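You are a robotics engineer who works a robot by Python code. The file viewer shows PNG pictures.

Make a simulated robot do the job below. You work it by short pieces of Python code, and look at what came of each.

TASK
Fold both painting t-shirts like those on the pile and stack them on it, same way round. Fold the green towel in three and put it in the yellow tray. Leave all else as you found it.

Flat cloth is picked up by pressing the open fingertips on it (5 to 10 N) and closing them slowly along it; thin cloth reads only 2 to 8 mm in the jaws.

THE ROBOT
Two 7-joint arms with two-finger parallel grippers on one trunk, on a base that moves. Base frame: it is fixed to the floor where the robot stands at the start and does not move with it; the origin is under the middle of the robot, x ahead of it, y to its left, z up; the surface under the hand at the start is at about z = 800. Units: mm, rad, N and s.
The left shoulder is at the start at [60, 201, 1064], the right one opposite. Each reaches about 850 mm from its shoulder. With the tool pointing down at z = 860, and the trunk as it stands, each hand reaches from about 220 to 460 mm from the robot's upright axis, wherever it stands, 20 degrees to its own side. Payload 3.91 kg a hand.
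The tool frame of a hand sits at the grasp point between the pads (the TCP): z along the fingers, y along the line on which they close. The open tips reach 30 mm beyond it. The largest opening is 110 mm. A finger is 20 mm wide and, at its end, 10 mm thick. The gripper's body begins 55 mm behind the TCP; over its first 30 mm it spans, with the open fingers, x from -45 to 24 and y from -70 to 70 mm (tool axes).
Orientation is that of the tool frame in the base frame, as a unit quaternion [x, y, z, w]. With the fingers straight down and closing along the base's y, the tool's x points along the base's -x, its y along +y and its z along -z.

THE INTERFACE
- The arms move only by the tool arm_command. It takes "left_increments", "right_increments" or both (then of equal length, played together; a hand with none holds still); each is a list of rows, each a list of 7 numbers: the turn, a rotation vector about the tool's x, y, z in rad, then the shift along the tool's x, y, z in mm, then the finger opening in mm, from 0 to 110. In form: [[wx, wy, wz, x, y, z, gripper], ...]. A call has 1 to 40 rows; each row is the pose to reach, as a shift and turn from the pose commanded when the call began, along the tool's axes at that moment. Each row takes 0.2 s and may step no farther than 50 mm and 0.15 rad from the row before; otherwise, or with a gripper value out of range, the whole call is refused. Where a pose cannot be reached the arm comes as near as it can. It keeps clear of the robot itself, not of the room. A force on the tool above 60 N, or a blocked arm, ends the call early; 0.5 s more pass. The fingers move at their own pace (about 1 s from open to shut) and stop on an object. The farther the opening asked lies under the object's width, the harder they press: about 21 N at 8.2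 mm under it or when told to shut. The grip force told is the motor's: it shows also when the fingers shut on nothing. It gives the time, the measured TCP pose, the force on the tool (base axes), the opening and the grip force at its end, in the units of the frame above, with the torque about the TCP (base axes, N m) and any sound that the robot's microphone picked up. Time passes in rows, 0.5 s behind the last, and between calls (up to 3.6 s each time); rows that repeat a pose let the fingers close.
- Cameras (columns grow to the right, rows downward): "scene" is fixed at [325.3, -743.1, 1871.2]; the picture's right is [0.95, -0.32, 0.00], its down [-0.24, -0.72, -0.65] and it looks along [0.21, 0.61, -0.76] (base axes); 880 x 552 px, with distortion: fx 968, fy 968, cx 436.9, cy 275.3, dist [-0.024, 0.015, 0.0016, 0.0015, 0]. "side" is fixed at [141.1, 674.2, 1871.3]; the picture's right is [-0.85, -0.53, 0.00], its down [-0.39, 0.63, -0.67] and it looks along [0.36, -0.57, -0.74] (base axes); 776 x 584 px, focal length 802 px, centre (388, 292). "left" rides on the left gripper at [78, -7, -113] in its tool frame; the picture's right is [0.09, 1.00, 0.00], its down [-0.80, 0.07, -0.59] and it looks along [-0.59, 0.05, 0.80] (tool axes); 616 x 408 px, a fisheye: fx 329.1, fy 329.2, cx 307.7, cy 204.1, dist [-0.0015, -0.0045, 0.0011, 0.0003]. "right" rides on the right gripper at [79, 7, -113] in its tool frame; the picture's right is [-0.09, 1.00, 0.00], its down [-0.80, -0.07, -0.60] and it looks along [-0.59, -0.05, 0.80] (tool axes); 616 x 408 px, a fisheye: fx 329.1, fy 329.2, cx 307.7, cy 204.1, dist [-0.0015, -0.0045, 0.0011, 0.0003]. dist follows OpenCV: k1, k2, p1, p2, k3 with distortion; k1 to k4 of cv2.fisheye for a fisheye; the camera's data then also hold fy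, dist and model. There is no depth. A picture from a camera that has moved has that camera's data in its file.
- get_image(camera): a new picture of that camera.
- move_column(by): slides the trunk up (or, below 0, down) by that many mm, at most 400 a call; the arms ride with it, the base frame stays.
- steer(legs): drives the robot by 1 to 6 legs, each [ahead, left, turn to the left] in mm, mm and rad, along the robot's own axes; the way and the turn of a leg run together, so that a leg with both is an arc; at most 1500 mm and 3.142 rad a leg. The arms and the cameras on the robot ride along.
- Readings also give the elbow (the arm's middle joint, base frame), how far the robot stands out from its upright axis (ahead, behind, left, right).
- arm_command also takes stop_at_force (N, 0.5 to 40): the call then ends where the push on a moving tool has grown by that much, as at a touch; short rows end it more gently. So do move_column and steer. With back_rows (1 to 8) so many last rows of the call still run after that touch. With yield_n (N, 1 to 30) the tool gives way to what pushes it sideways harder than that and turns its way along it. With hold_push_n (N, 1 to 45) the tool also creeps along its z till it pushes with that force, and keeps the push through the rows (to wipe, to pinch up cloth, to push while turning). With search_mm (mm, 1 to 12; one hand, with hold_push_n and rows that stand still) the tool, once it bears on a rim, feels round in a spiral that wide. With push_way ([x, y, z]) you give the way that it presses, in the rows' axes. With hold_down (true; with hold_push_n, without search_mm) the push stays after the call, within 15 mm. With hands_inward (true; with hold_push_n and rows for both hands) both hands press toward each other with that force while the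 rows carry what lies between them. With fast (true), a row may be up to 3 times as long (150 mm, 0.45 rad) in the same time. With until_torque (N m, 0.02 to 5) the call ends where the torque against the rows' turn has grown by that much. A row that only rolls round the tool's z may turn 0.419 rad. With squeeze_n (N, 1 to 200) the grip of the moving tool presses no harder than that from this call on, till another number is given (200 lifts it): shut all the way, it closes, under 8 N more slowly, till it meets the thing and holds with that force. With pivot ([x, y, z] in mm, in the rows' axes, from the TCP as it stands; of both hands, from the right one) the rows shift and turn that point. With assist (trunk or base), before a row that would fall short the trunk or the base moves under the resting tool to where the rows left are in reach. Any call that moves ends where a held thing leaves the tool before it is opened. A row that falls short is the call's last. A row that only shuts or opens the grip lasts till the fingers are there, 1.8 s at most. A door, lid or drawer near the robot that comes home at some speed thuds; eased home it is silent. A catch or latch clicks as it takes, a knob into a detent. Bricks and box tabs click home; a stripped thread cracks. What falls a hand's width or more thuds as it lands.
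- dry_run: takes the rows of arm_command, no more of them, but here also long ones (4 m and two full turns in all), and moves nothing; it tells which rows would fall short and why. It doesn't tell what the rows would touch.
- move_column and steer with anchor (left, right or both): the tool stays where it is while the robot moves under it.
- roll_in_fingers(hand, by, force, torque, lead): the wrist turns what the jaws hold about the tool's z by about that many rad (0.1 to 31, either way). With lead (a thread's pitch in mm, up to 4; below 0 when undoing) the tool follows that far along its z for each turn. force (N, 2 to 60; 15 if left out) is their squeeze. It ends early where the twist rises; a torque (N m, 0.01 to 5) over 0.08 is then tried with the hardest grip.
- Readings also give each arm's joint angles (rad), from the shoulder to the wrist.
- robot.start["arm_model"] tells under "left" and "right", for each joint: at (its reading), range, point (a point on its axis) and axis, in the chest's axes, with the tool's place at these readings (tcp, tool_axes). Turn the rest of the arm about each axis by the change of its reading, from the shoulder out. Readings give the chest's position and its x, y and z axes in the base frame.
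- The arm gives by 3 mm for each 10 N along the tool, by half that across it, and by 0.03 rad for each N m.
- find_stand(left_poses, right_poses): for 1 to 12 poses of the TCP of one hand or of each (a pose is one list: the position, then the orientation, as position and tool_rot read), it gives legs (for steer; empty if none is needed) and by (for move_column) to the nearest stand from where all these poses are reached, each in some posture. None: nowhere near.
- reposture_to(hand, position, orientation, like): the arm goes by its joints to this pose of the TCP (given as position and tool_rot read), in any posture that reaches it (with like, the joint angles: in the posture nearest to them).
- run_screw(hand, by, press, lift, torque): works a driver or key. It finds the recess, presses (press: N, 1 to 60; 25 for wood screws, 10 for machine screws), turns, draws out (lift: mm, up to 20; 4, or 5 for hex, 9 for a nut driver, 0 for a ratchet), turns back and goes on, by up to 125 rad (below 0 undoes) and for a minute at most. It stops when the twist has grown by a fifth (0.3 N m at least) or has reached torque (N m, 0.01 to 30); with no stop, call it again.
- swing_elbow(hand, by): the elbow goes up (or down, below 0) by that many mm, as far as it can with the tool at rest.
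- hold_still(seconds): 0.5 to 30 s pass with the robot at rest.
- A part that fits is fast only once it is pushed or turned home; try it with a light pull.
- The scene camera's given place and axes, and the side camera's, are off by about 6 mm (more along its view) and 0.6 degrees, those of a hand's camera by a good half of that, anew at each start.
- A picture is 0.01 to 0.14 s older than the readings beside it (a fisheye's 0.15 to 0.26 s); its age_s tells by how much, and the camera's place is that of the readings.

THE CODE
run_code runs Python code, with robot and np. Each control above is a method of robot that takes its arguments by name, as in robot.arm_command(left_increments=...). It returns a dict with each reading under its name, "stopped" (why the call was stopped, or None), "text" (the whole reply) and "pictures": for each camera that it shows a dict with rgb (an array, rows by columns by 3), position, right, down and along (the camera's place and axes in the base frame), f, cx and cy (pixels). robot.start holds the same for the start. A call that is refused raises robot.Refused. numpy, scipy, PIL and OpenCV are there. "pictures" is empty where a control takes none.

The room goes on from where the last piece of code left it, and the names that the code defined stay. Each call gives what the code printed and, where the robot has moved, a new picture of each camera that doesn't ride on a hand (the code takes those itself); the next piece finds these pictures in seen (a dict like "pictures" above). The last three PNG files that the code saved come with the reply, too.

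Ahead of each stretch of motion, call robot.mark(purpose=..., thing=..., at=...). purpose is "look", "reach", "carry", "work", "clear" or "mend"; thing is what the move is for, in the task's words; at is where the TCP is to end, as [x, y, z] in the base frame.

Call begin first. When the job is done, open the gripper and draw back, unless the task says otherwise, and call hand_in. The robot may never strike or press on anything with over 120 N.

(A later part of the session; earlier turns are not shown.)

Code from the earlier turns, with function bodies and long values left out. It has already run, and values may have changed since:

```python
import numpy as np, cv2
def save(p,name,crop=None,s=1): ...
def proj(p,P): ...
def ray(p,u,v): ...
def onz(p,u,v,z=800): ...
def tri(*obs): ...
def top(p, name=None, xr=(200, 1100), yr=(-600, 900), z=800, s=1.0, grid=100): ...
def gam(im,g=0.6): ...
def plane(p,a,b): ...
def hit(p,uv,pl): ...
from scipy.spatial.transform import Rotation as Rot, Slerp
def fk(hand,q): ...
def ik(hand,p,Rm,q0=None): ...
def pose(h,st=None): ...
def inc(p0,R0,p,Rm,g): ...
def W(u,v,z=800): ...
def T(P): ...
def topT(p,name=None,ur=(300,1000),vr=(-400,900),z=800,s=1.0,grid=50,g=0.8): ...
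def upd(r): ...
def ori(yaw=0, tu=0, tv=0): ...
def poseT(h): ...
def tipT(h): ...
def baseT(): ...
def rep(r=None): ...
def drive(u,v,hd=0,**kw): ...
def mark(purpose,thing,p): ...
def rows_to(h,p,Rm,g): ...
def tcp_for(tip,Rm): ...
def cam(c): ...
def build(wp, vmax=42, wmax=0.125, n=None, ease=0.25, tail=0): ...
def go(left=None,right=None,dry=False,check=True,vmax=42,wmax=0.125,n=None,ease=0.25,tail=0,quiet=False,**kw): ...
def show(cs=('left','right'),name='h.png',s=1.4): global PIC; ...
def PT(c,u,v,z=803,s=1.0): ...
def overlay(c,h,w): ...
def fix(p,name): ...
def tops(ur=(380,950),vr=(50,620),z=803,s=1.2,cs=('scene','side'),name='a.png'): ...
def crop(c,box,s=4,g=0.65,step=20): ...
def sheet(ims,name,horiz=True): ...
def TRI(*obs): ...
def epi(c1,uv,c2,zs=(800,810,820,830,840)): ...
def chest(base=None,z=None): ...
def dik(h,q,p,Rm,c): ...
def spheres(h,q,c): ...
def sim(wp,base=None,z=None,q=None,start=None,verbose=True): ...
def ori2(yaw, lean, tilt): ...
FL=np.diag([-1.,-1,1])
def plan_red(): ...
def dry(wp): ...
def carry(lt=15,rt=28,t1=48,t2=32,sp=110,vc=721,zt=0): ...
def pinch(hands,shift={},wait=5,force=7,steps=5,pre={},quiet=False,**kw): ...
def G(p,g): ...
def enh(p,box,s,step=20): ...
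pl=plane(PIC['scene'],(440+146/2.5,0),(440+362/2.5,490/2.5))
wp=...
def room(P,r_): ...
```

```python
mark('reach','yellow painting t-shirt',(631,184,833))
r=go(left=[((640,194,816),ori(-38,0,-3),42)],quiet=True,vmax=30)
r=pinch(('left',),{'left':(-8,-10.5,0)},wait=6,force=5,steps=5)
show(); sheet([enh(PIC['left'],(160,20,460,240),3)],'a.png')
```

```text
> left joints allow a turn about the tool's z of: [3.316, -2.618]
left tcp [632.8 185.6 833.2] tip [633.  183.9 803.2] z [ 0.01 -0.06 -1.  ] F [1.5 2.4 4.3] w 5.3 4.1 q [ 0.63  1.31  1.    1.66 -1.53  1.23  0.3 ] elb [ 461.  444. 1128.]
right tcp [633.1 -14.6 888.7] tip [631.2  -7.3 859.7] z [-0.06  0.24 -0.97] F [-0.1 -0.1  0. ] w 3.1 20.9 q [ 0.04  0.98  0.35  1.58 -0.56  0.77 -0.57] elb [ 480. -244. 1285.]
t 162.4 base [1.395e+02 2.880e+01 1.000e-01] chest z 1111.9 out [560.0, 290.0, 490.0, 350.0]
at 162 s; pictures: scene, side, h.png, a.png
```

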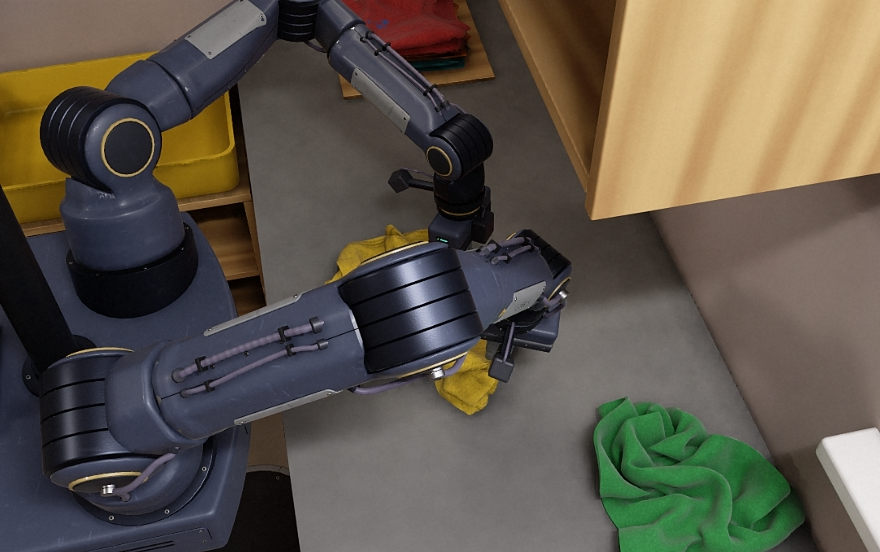

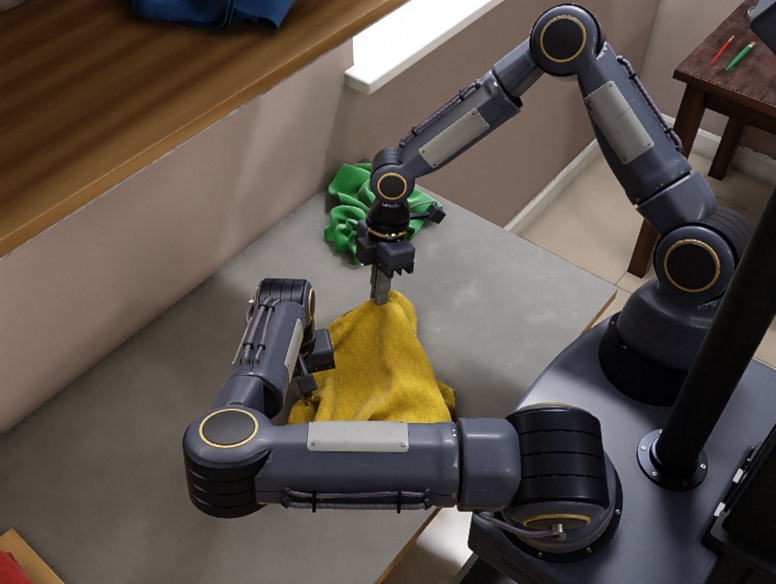

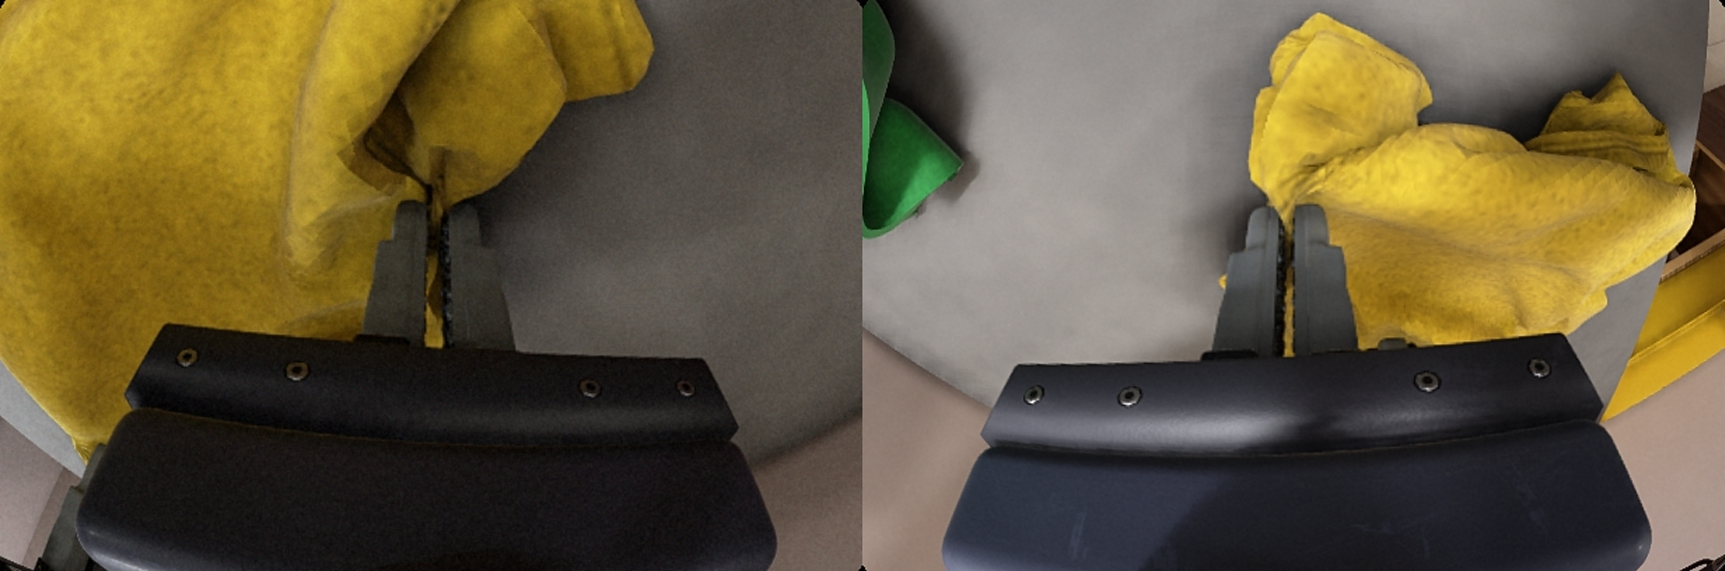

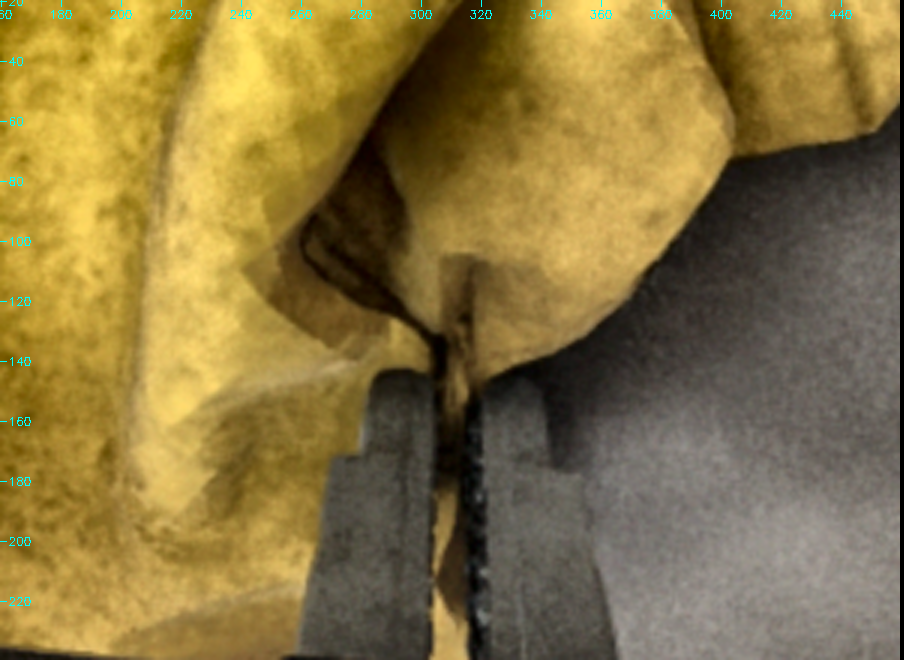

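```python
mark('work','yellow painting t-shirt',(462,60,1265))
wp=dict(left=[((615,188,880),ori(-60,4,-4),0),((530,185,1060),ori(-85,18,-10),0),((478,178,1240),ori(-90,32,-14),0)],
        right=[((612,-22,905),ori(78,2,14),0),((530,-45,1065),ori(88,18,14),0),((478,-60,1240),ori(90,32,14),0)])
q=sim(wp)
r=go(**wp,squeeze_n=30)
show()
```

```text
0 arm-arm 106 | l err 0 cup/wallL/wallB/tab [192 316 250  88] q [ 0.7  1.2  1.1  1.8 -1.5  1.3 -0. ] | r err 0 cup/wallL/wallB/tab [ 84 836 236 134] q [ 0.1  0.8  0.4  1.8 -0.6  0.7 -0.6]
1 arm-arm 135 | l err 0 cup/wallL/wallB/tab [124 274 278 174] q [ 1.   0.8  1.8  2.2 -1.2  1.3 -0.3] | r err 0 cup/wallL/wallB/tab [114 853 275 197] q [ 0.1  0.2  0.6  2.1 -0.5  0.7 -0.8]
2 arm-arm 167 | l err 0 cup/wallL/wallB/tab [115 272 386 237] q [ 1.2  0.7  2.4  2.  -1.   1.6 -0.4] | r err 0 cup/wallL/wallB/tab [115 874 386 237] q [ 0.  -0.3  0.6  2.  -0.2  1.  -1. ]
  > left joints allow a turn about the tool's z of: [2.793, -3.491]
  > right joints allow a turn about the tool's z of: [3.665, -2.269]
left tcp [ 463.6  181.9 1263.1] tip [ 479.1  175.1 1238.4] z [ 0.52 -0.23 -0.82] F [-0.  -0.8 -0.3] w 3.1 20.9 q [ 1.14  0.65  2.4   1.98 -0.97  1.6  -0.37] elb [ 283.  500. 1299.]
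right tcp [ 464.1  -66.6 1266. ] tip [ 479.6  -59.8 1241.2] z [ 0.52  0.23 -0.83] F [-0.3  0.2  0. ] w 3.4 21.4 q [ 0.   -0.31  0.6   1.95 -0.22  1.05 -0.98] elb [  95. -280. 1413.]
t 166.2 base [1.394e+02 2.870e+01 1.000e-01] chest z 1111.1 out [350.0, 290.0, 540.0, 380.0]
at 167 s; pictures: scene, side, h.png
```

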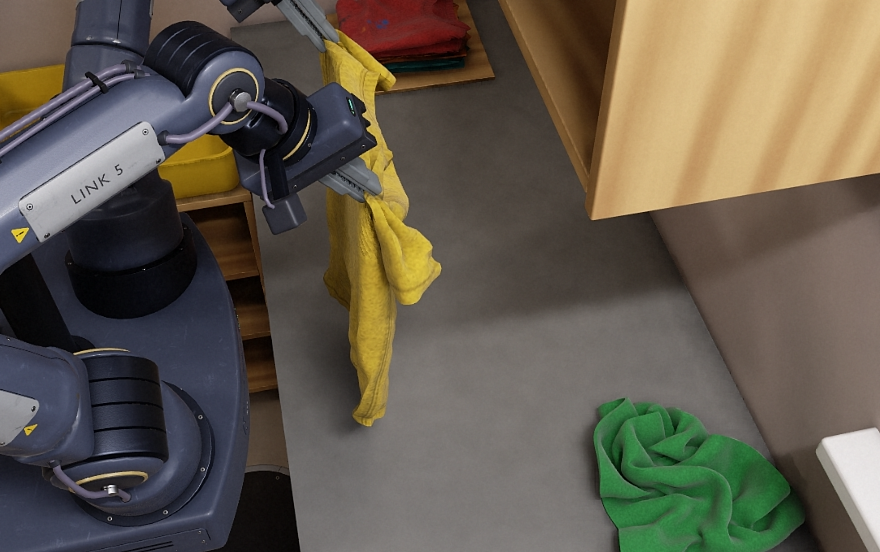

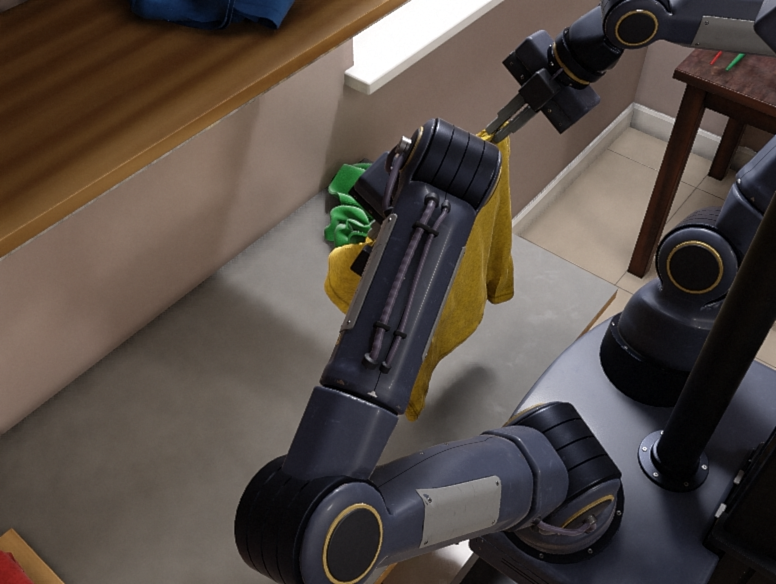

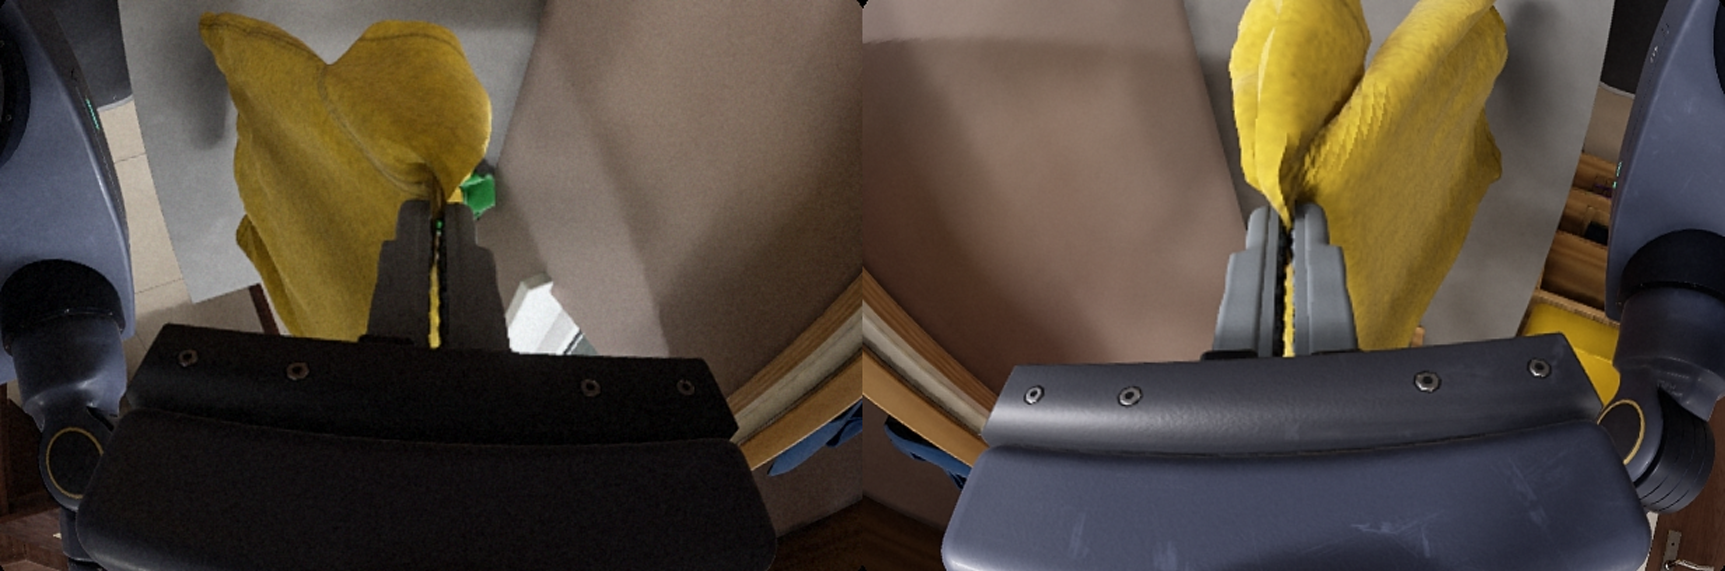

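```python
print(TRI(('scene',368,425),('side',507,301)),TRI(('scene',332,300),('side',412,418)))
B=(200,238,0); b0=baseT(); dB=np.array([B[0]-b0[0],B[1]-b0[1],0])
SP=238
def duo(u,v,z,yaw,L,Rr,g=0):
    # yaw -90: hands side by side, left at +v ; yaw -180: left far, right near
    d=Rot.from_euler('z',yaw+90,degrees=True).apply([0,SP/2,0]); c=np.array([u,v,z],float)
    return (c+d,ori2(yaw+180,*L)@FL,g),(c-d,ori2(yaw+180,*Rr),g)
p=duo(479,58,1240,-90,(14,-32),(-14,-32)); print(np.round(p[0][1]-poseT('left')[1],2).max(),np.round(p[1][1]-poseT('right')[1],2).max())
ps=[duo(560,380,1235,-125,(0,-48),(-20,-15)),duo(620,500,1220,-165,(-15,-66),(-18,20)),duo(635,530,1205,-180,(-20,-70),(-15,30)),
    duo(635,440,1130,-180,(-14,-48),(-15,32)),duo(635,320,1020,-180,(-6,-15),(-15,32)),duo(635,200,910,-180,(0,10),(-12,30)),duo(635,120,840,-180,(0,22),(-10,28)),duo(635,85,822,-180,(0,25),(-10,28))]
wpY={'left':[p[0] for p in ps],'right':[p[1] for p in ps]}
q=sim(wpY,B)
```

```text
(array([ 450., -107.,  908.]), np.float64(4.9)) (array([447., 134., 852.]), np.float64(1.6))
0.07 0.06
0 arm-arm 169 | l err 0 cup/wallL/wallB/tab [ 12  26 332 236] q [ 1.2  1.1  2.4  1.9 -1.3  1.6 -1.3] | r err 0 cup/wallL/wallB/tab [ 63 522 397 236] q [-0.2  0.3  1.2  1.7 -0.7  1.5  0.4]
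1 arm-arm 160 | l err 0 cup/wallL/wallB/tab [ -3  26 190 184] q [ 1.   1.4  2.4  1.4 -1.2  1.6 -2.2] | r err 0 cup/wallL/wallB/tab [ 78 354 412 237] q [-0.6  0.7  0.9  1.4 -0.8  1.3  1.3]
2 arm-arm 147 | l err 0 cup/wallL/wallB/tab [ 12  61 146 176] q [ 0.9  1.5  2.4  1.2 -1.2  1.7 -2.4] | r err 0 cup/wallL/wallB/tab [ 77 307 408 237] q [-0.7  0.8  0.8  1.3 -0.9  1.1  1.7]
3 arm-arm 98 | l err 0 cup/wallL/wallB/tab [ 36  77 128 176] q [ 0.8  1.5  2.2  1.4 -1.3  1.7 -2.4] | r err 0 cup/wallL/wallB/tab [ 84 319 408 237] q [-0.4  0.6  0.8  1.8 -0.9  0.8  1.7]
4 arm-arm 95 | l err 0 cup/wallL/wallB/tab [ 39 102 106 191] q [ 0.5  1.4  1.7  1.4 -1.6  1.8 -2.2] | r err 0 cup/wallL/wallB/tab [107 416 408 237] q [-0.2  0.5  0.7  2.3 -1.1  0.3  1.8]
5 arm-arm 145 | l err 0 cup/wallL/wallB/tab [ 85 197  90 175] q [-0.   1.6  1.4  1.  -1.8  1.8 -2.1] | r err 0 cup/wallL/wallB/tab [ 92 535 400 148] q [ 0.3  0.6  0.5  2.5 -2.2  0.2  2.3]
6 arm-arm 98 | l err 0 cup/wallL/wallB/tab [188 340  90  90] q [-0.5  1.8  1.3  0.3 -1.9  1.8 -2.3] | r err 0 cup/wallL/wallB/tab [ 90 647 395  81] q [ 0.6  0.8  0.4  2.4 -2.5  0.2  2.2]
7 arm-arm -5 | l err 156 cup/wallL/wallB/tab [227 340  90  62] q [-0.9  2.   1.3  0.1 -1.8  1.7 -2.6] | r err 0 cup/wallL/wallB/tab [106 718 395  63] q [ 0.7  0.8  0.4  2.4 -2.6  0.1  2.1]
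at 167 s; pictures: none, as the robot has not moved
```

```python
B=(198,178,1)
ps=[duo(535,330,1222,-118,(4,-60),(-18,-18)),duo(600,470,1200,-160,(-14,-72),(-18,16)),duo(635,520,1188,-180,(-20,-74),(-15,30)),
    duo(635,435,1118,-180,(-18,-55),(-15,32)),duo(635,320,1012,-180,(-14,-24),(-15,32)),duo(635,200,905,-180,(-12,0),(-12,30)),duo(635,120,840,-180,(-12,12),(-10,28)),duo(635,85,822,-180,(-12,16),(-10,28))]
wpY={'left':[p[0] for p in ps],'right':[p[1] for p in ps]}
q=sim(wpY,B)
```

```text
0 arm-arm 175 | l err 4 cup/wallL/wallB/tab [ 65  64 381 231] q [ 1.4  1.2  2.5  2.1 -1.2  1.4 -1.3] | r err 0 cup/wallL/wallB/tab [ 65 583 399 236] q [-0.2  0.3  1.2  1.8 -0.7  1.4  0.4]
1 arm-arm 141 | l err 0 cup/wallL/wallB/tab [ 50  67 226 150] q [ 1.1  1.5  2.4  1.5 -1.2  1.5 -2.2] | r err 0 cup/wallL/wallB/tab [ 90 389 424 237] q [-0.7  0.8  0.9  1.3 -0.8  1.3  1.3]
2 arm-arm 137 | l err 0 cup/wallL/wallB/tab [ 54  68 146 151] q [ 0.9  1.5  2.4  1.  -1.1  1.7 -2.6] | r err 0 cup/wallL/wallB/tab [ 87 317 408 237] q [-0.8  0.9  0.8  1.2 -0.9  1.1  1.7]
3 arm-arm 84 | l err 0 cup/wallL/wallB/tab [ 71  81 140 161] q [ 0.9  1.5  2.2  1.4 -1.3  1.6 -2.5] | r err 0 cup/wallL/wallB/tab [ 83 328 408 237] q [-0.6  0.7  0.8  1.7 -1.   0.8  1.8]
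4 arm-arm 72 | l err 0 cup/wallL/wallB/tab [ 74 137 128 163] q [ 0.7  1.5  1.8  1.6 -1.6  1.6 -2.3] | r err 0 cup/wallL/wallB/tab [ 86 420 408 237] q [-0.4  0.6  0.5  2.2 -1.3  0.4  2.1]
5 arm-arm 104 | l err 0 cup/wallL/wallB/tab [108 187 123 175] q [ 0.3  1.6  1.4  1.5 -1.9  1.7 -2. ] | r err 0 cup/wallL/wallB/tab [ 52 535 385 143] q [ 0.   0.7  0.5  2.4 -2.3  0.3  2.6]
6 arm-arm 114 | l err 0 cup/wallL/wallB/tab [193 315 123  99] q [-0.   1.7  1.3  1.1 -2.   1.7 -2. ] | r err 0 cup/wallL/wallB/tab [ 50 647 371  81] q [ 0.4  0.9  0.4  2.4 -2.6  0.3  2.5]
7 arm-arm 112 | l err 0 cup/wallL/wallB/tab [236 399 123  76] q [-0.2  1.8  1.3  0.9 -2.   1.7 -2. ] | r err 0 cup/wallL/wallB/tab [ 68 718 373  63] q [ 0.5  0.9  0.4  2.4 -2.7  0.3  2.5]
at 167 s; pictures: none, as the robot has not moved
```

```python
mark('work','yellow painting t-shirt',(635,520,1200))
r=drive(*B)
wp1={h:w[:3] for h,w in wpY.items()}
print(dry(wpY))
r=go(**wp1,wmax=0.11)
show()
```

```text
left tcp [ 519.9  337.5 1263.1] tip [ 535.7  331.  1238.5] z [ 0.53 -0.22 -0.82] F [-0.2  0.1 -0.3] w 3.1 20.6 q [ 1.14  0.66  2.41  1.98 -0.98  1.6  -0.37] elb [ 333.  653. 1299.]
right tcp [ 525.    88.9 1265.9] tip [ 540.4   95.9 1241.1] z [ 0.51  0.23 -0.83] F [-0.3  0.6 -0.1] w 3.4 21.0 q [ 0.   -0.31  0.6   1.95 -0.22  1.05 -0.98] elb [ 158. -132. 1414.]
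t 169.1 base [195.3 182.7   1.2] chest z 1111.1 out [350.0, 290.0, 540.0, 380.0]
every row is in reach
  > left joints allow a turn about the tool's z of: [0.349, -6.283]
  > right joints allow a turn about the tool's z of: [1.92, -4.712]
left tcp [ 743.7  546.3 1195.6] tip [ 754.   519.2 1187.8] z [ 0.34 -0.9  -0.26] F [-1.1  0.5  0.1] w 3.1 21.1 q [ 1.02  1.38  2.18  1.06 -0.86  1.6  -2.63] elb [ 419.  675. 1076.]
right tcp [ 508.8  504.5 1212.7] tip [ 516.6  519.  1187.6] z [ 0.26  0.48 -0.84] F [ 1.  -0.8  0. ] w 3.1 21.1 q [-0.79  0.92  0.77  1.18 -0.92  1.11  1.68] elb [ 447.   92. 1370.]
t 176.0 base [195.3 182.5   1.2] chest z 1111.4 out [610.0, 290.0, 600.0, 300.0]
at 177 s; pictures: scene, side, h.png
```

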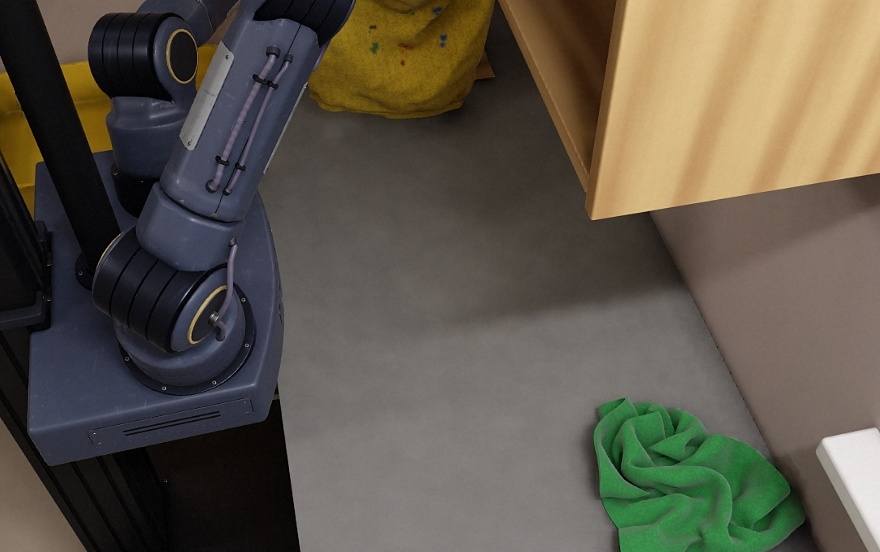

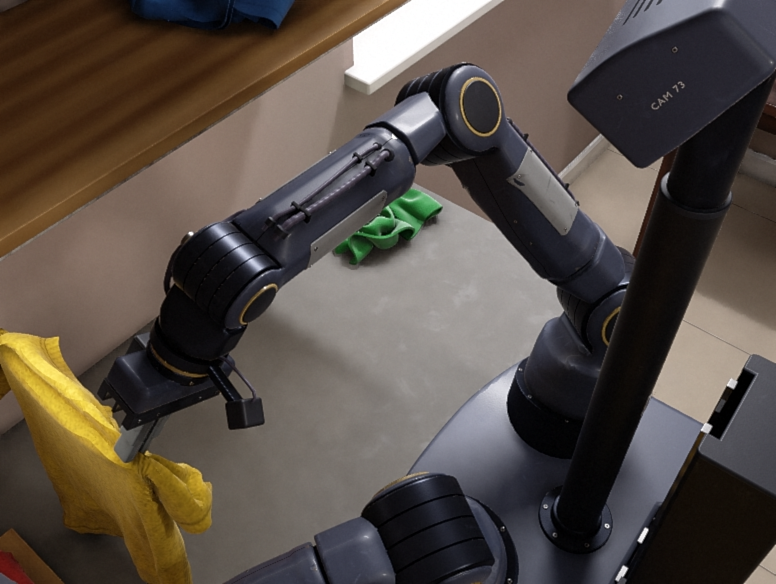

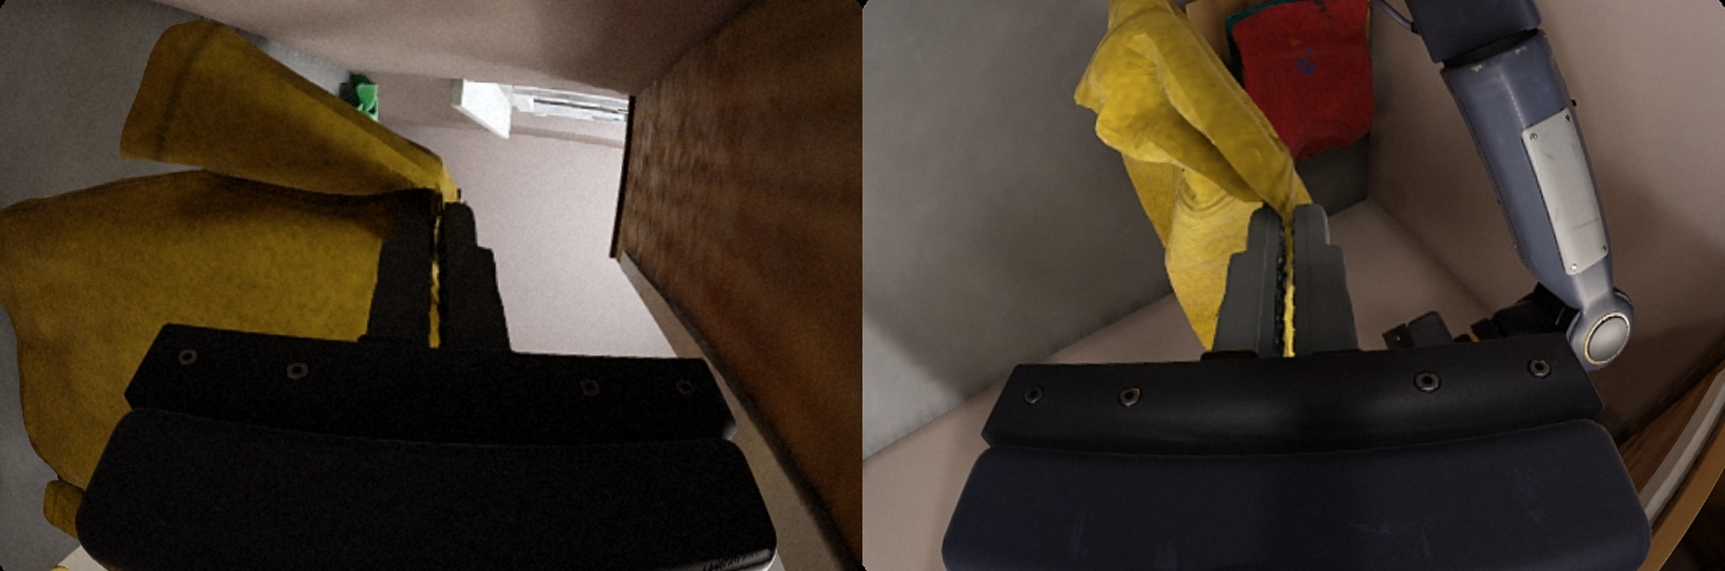

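```python
show()
import inspect
for h,w in wpY.items():
    print(h)
    for p in w: print(np.round(p[0],0), p[2])
print(tipT('left'),tipT('right'),baseT())
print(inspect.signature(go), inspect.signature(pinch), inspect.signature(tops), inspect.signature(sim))
```

```text
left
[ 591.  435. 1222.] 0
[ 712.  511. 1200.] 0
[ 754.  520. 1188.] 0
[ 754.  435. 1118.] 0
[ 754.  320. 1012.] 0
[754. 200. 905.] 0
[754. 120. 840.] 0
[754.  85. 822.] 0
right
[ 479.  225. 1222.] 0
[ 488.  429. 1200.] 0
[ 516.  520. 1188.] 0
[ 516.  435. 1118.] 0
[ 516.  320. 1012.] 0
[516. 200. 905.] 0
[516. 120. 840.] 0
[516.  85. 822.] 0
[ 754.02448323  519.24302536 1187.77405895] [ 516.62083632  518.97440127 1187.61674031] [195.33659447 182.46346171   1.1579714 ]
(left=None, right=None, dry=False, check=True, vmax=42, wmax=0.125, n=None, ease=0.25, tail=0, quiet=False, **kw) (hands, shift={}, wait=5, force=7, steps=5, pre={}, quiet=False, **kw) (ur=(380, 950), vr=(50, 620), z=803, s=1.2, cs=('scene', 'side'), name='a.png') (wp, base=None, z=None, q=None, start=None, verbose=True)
at 177 s; pictures: h.png
```

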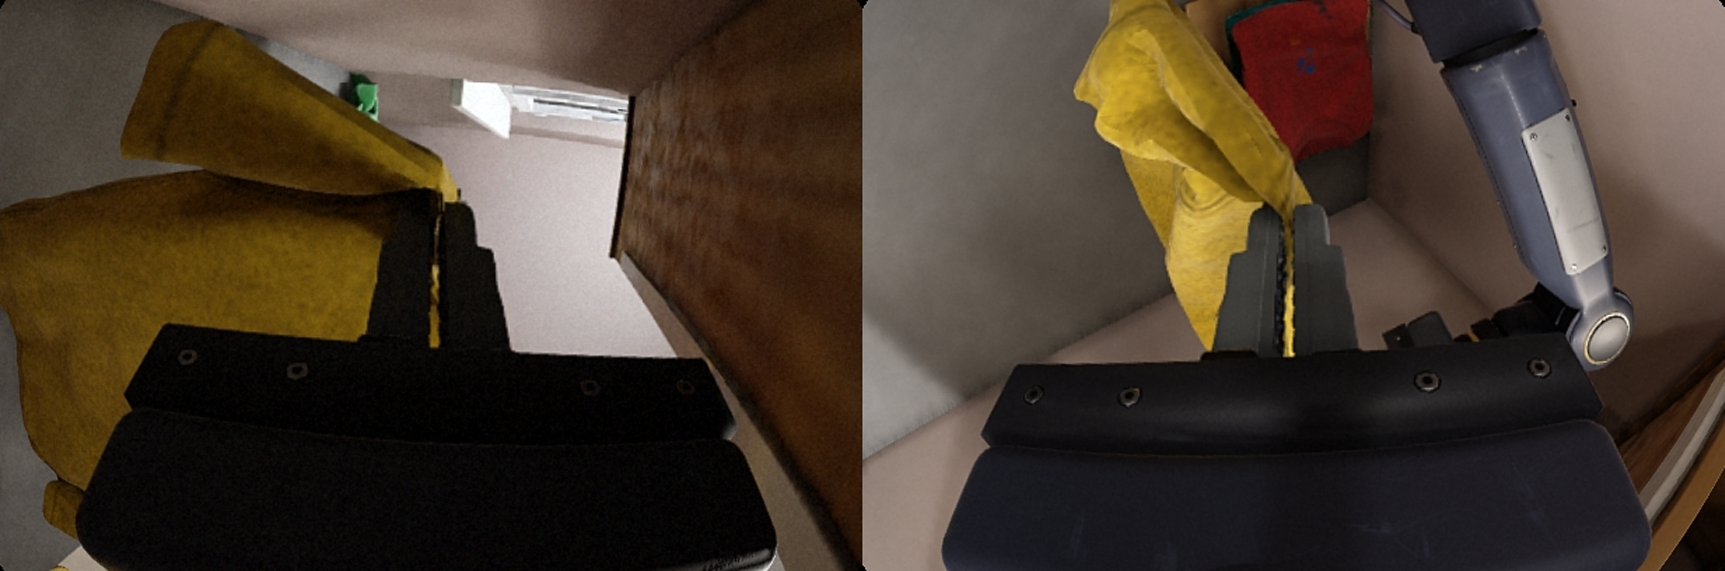

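```python
from PIL import Image
Image.fromarray(PIC['scene']['rgb']).resize((1320,828),Image.LANCZOS).save('s1.png')
Image.fromarray(PIC['side']['rgb']).resize((1164,876),Image.LANCZOS).save('s2.png')
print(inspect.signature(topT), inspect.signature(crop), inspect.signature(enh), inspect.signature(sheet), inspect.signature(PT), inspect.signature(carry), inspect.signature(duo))
for h,w in wpY.items():
    print(h)
    for p in w[3:]: print(np.round(p[0],0), np.round(p[1],2).tolist())
```

```text
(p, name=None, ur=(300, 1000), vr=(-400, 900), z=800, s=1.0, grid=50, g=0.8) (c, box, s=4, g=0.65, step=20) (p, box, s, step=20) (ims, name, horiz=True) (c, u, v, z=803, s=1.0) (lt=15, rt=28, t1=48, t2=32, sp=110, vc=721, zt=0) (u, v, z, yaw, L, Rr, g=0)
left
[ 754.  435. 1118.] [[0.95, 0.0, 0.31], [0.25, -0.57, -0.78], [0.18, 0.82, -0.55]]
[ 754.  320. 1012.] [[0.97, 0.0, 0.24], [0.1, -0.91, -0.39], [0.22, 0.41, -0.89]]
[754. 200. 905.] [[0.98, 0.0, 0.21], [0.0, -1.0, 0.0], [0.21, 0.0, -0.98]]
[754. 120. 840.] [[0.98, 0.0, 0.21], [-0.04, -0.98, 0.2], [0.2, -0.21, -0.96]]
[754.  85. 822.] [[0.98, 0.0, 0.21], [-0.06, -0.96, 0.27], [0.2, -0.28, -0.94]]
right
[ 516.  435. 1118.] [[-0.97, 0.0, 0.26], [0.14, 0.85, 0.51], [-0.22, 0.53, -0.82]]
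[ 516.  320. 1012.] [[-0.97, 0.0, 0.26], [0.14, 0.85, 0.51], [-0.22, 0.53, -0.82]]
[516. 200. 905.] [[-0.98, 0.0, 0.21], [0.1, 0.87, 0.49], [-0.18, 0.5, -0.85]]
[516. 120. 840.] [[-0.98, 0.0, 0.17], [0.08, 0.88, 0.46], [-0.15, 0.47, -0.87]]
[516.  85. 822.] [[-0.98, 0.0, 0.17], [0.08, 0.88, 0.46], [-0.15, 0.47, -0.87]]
at 177 s; pictures: s1.png, s2.png
```

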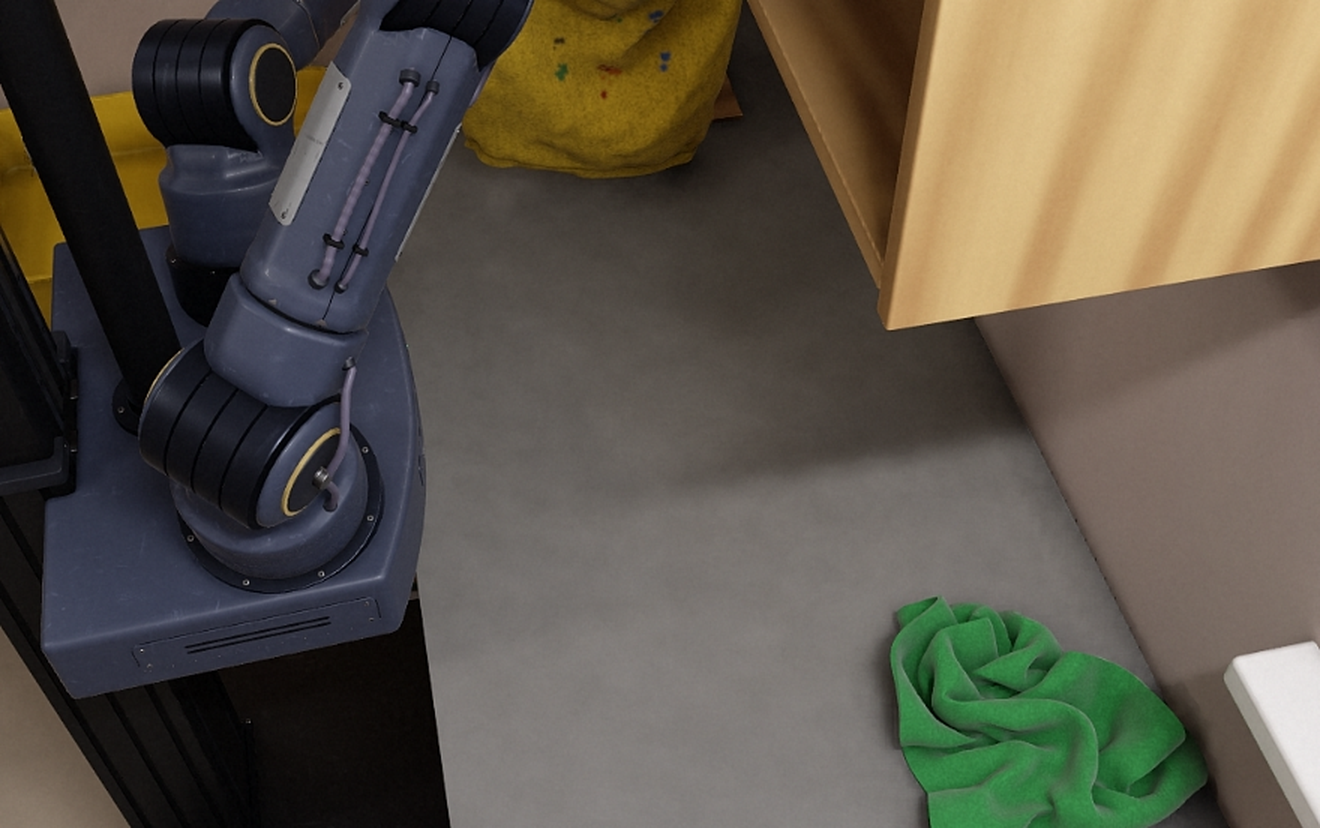

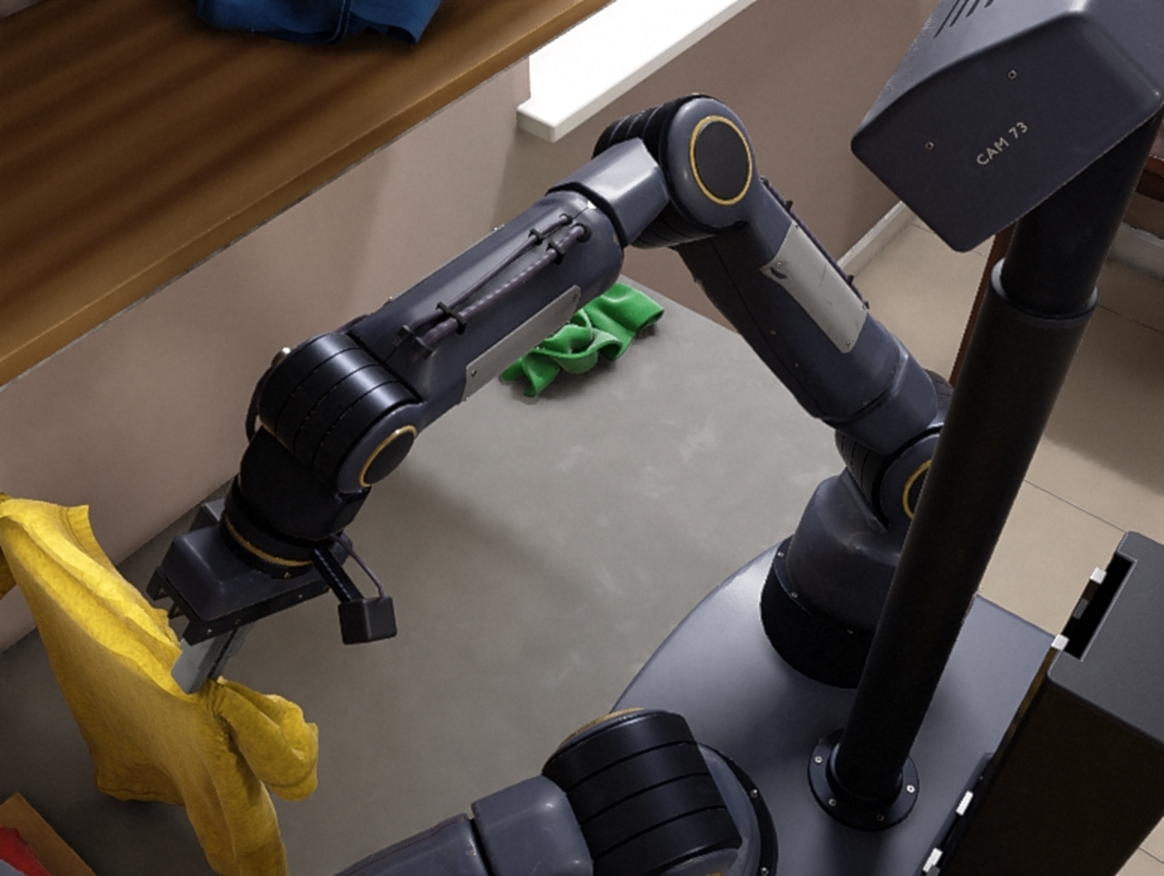

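```python
mark('carry','yellow painting t-shirt',(635,85,822))
r=go(**{h:w[3:] for h,w in wpY.items()},vmax=36)
show()
tops(ur=(340,950),vr=(-100,620),z=803,s=1.1)
```

```text
> left joints allow a turn about the tool's z of: [0.873, -5.236]
  > right joints allow a turn about the tool's z of: [1.92, -5.585]
left tcp [747.9  76.3 851.2] tip [754.1  84.4 823. ] z [ 0.21  0.27 -0.94] F [-1.2  0.6  0.1] w 3.1 20.9 q [-0.22  1.7   1.06  0.93 -1.81  1.58 -1.98] elb [ 581.  304. 1097.]
right tcp [508.8  72.1 848.2] tip [514.   86.  822.1] z [ 0.17  0.46 -0.87] F [ 1.  -0.3  0.2] w 3.1 21.1 q [ 0.65  0.91  0.51  2.43 -2.48  0.34  2.18] elb [ 476. -238. 1252.]
t 182.4 base [195.3 182.5   1.2] chest z 1111.9 out [620.0, 290.0, 290.0, 500.0]
at 183 s; pictures: scene, side, h.png, a.png
```

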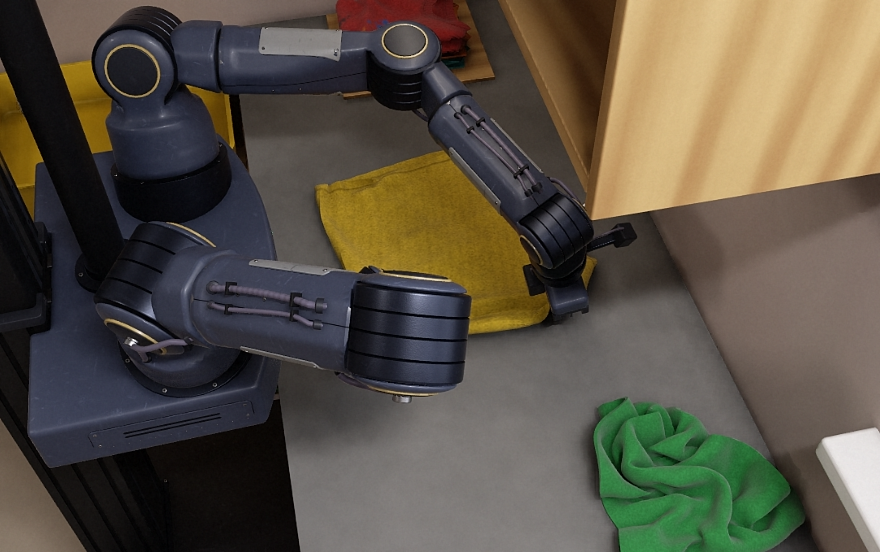

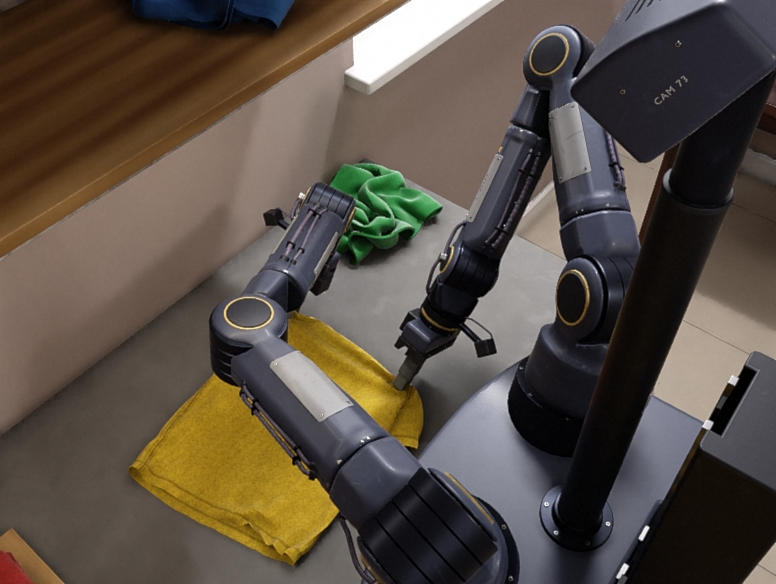

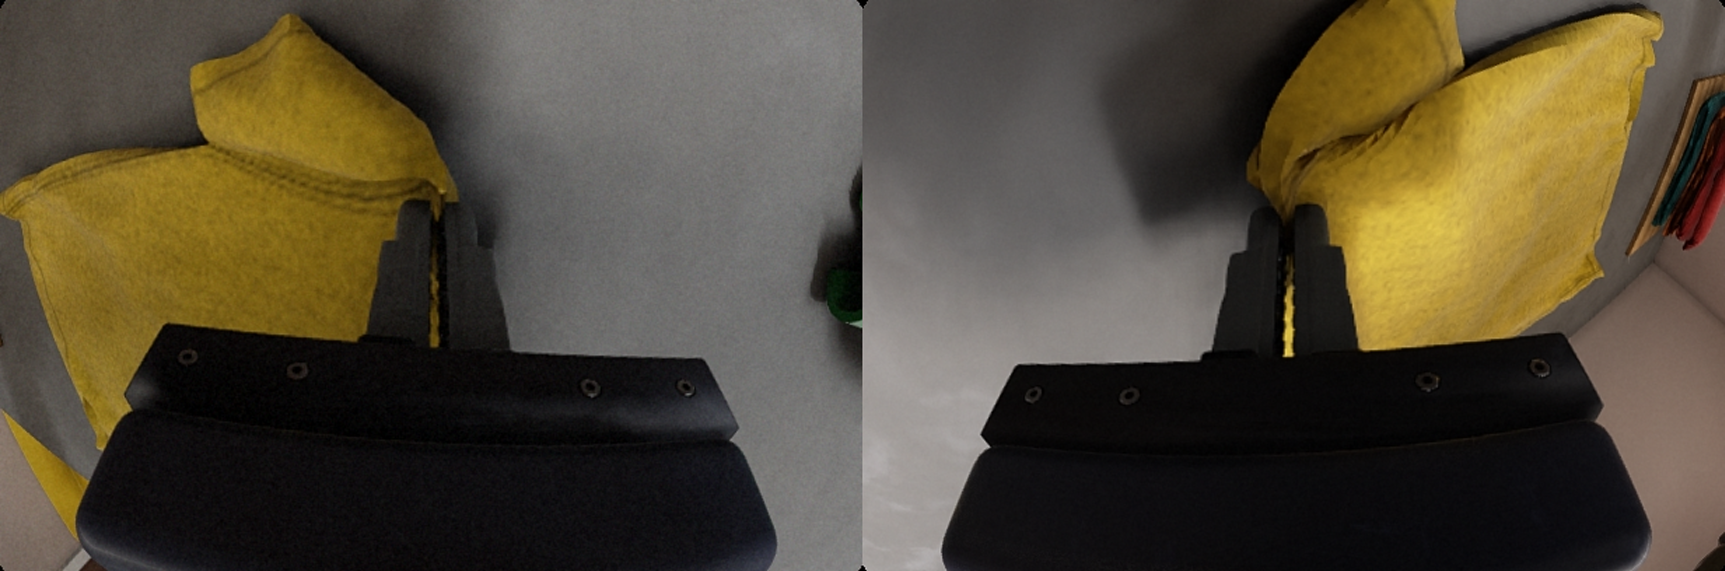

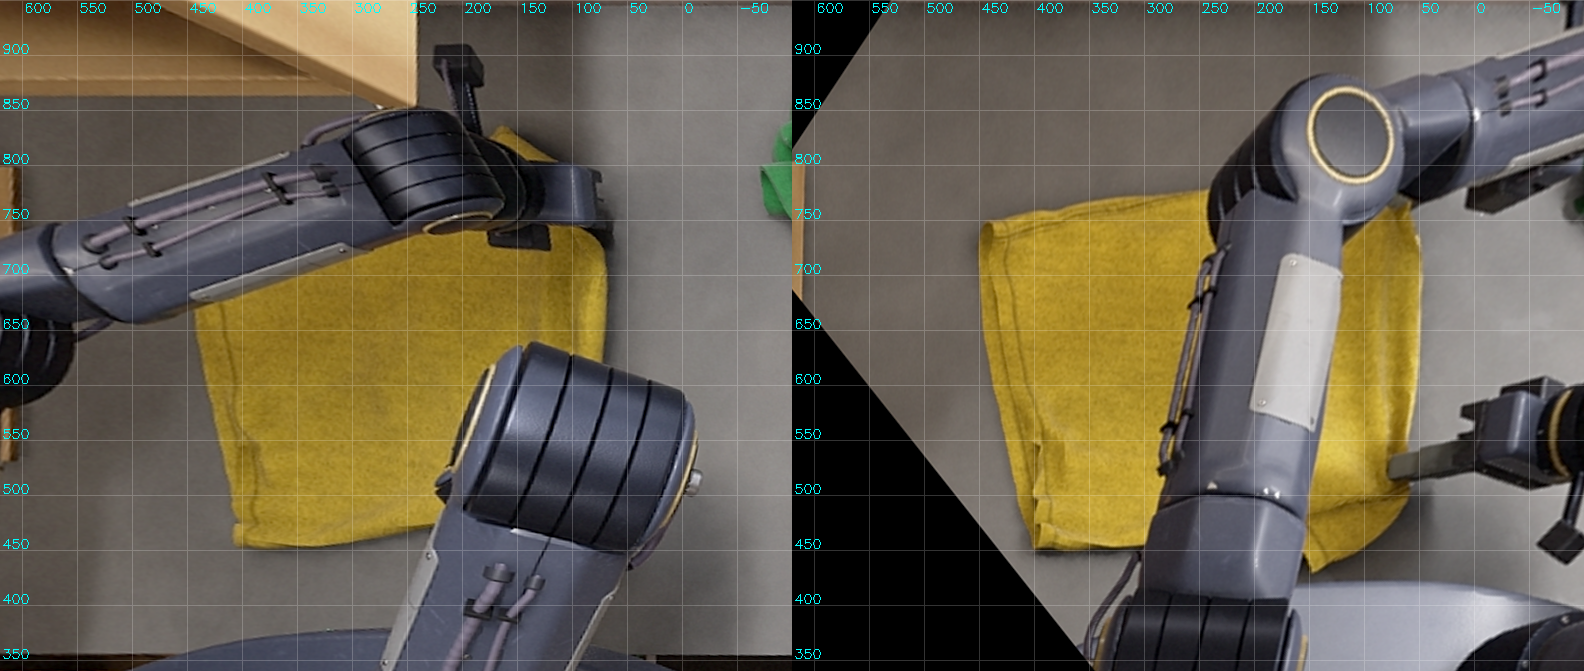

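```python
ims=[enh(PIC['scene'],(440,220,640,350),5), enh(PIC['side'],(260,290,450,460),4)]
sheet(ims,'a.png')
ims=[enh(PIC['left'],(120,0,400,200),3), enh(PIC['right'],(230,0,510,200),3)]
sheet(ims,'b.png')
```

```text
at 183 s; pictures: a.png, b.png
```

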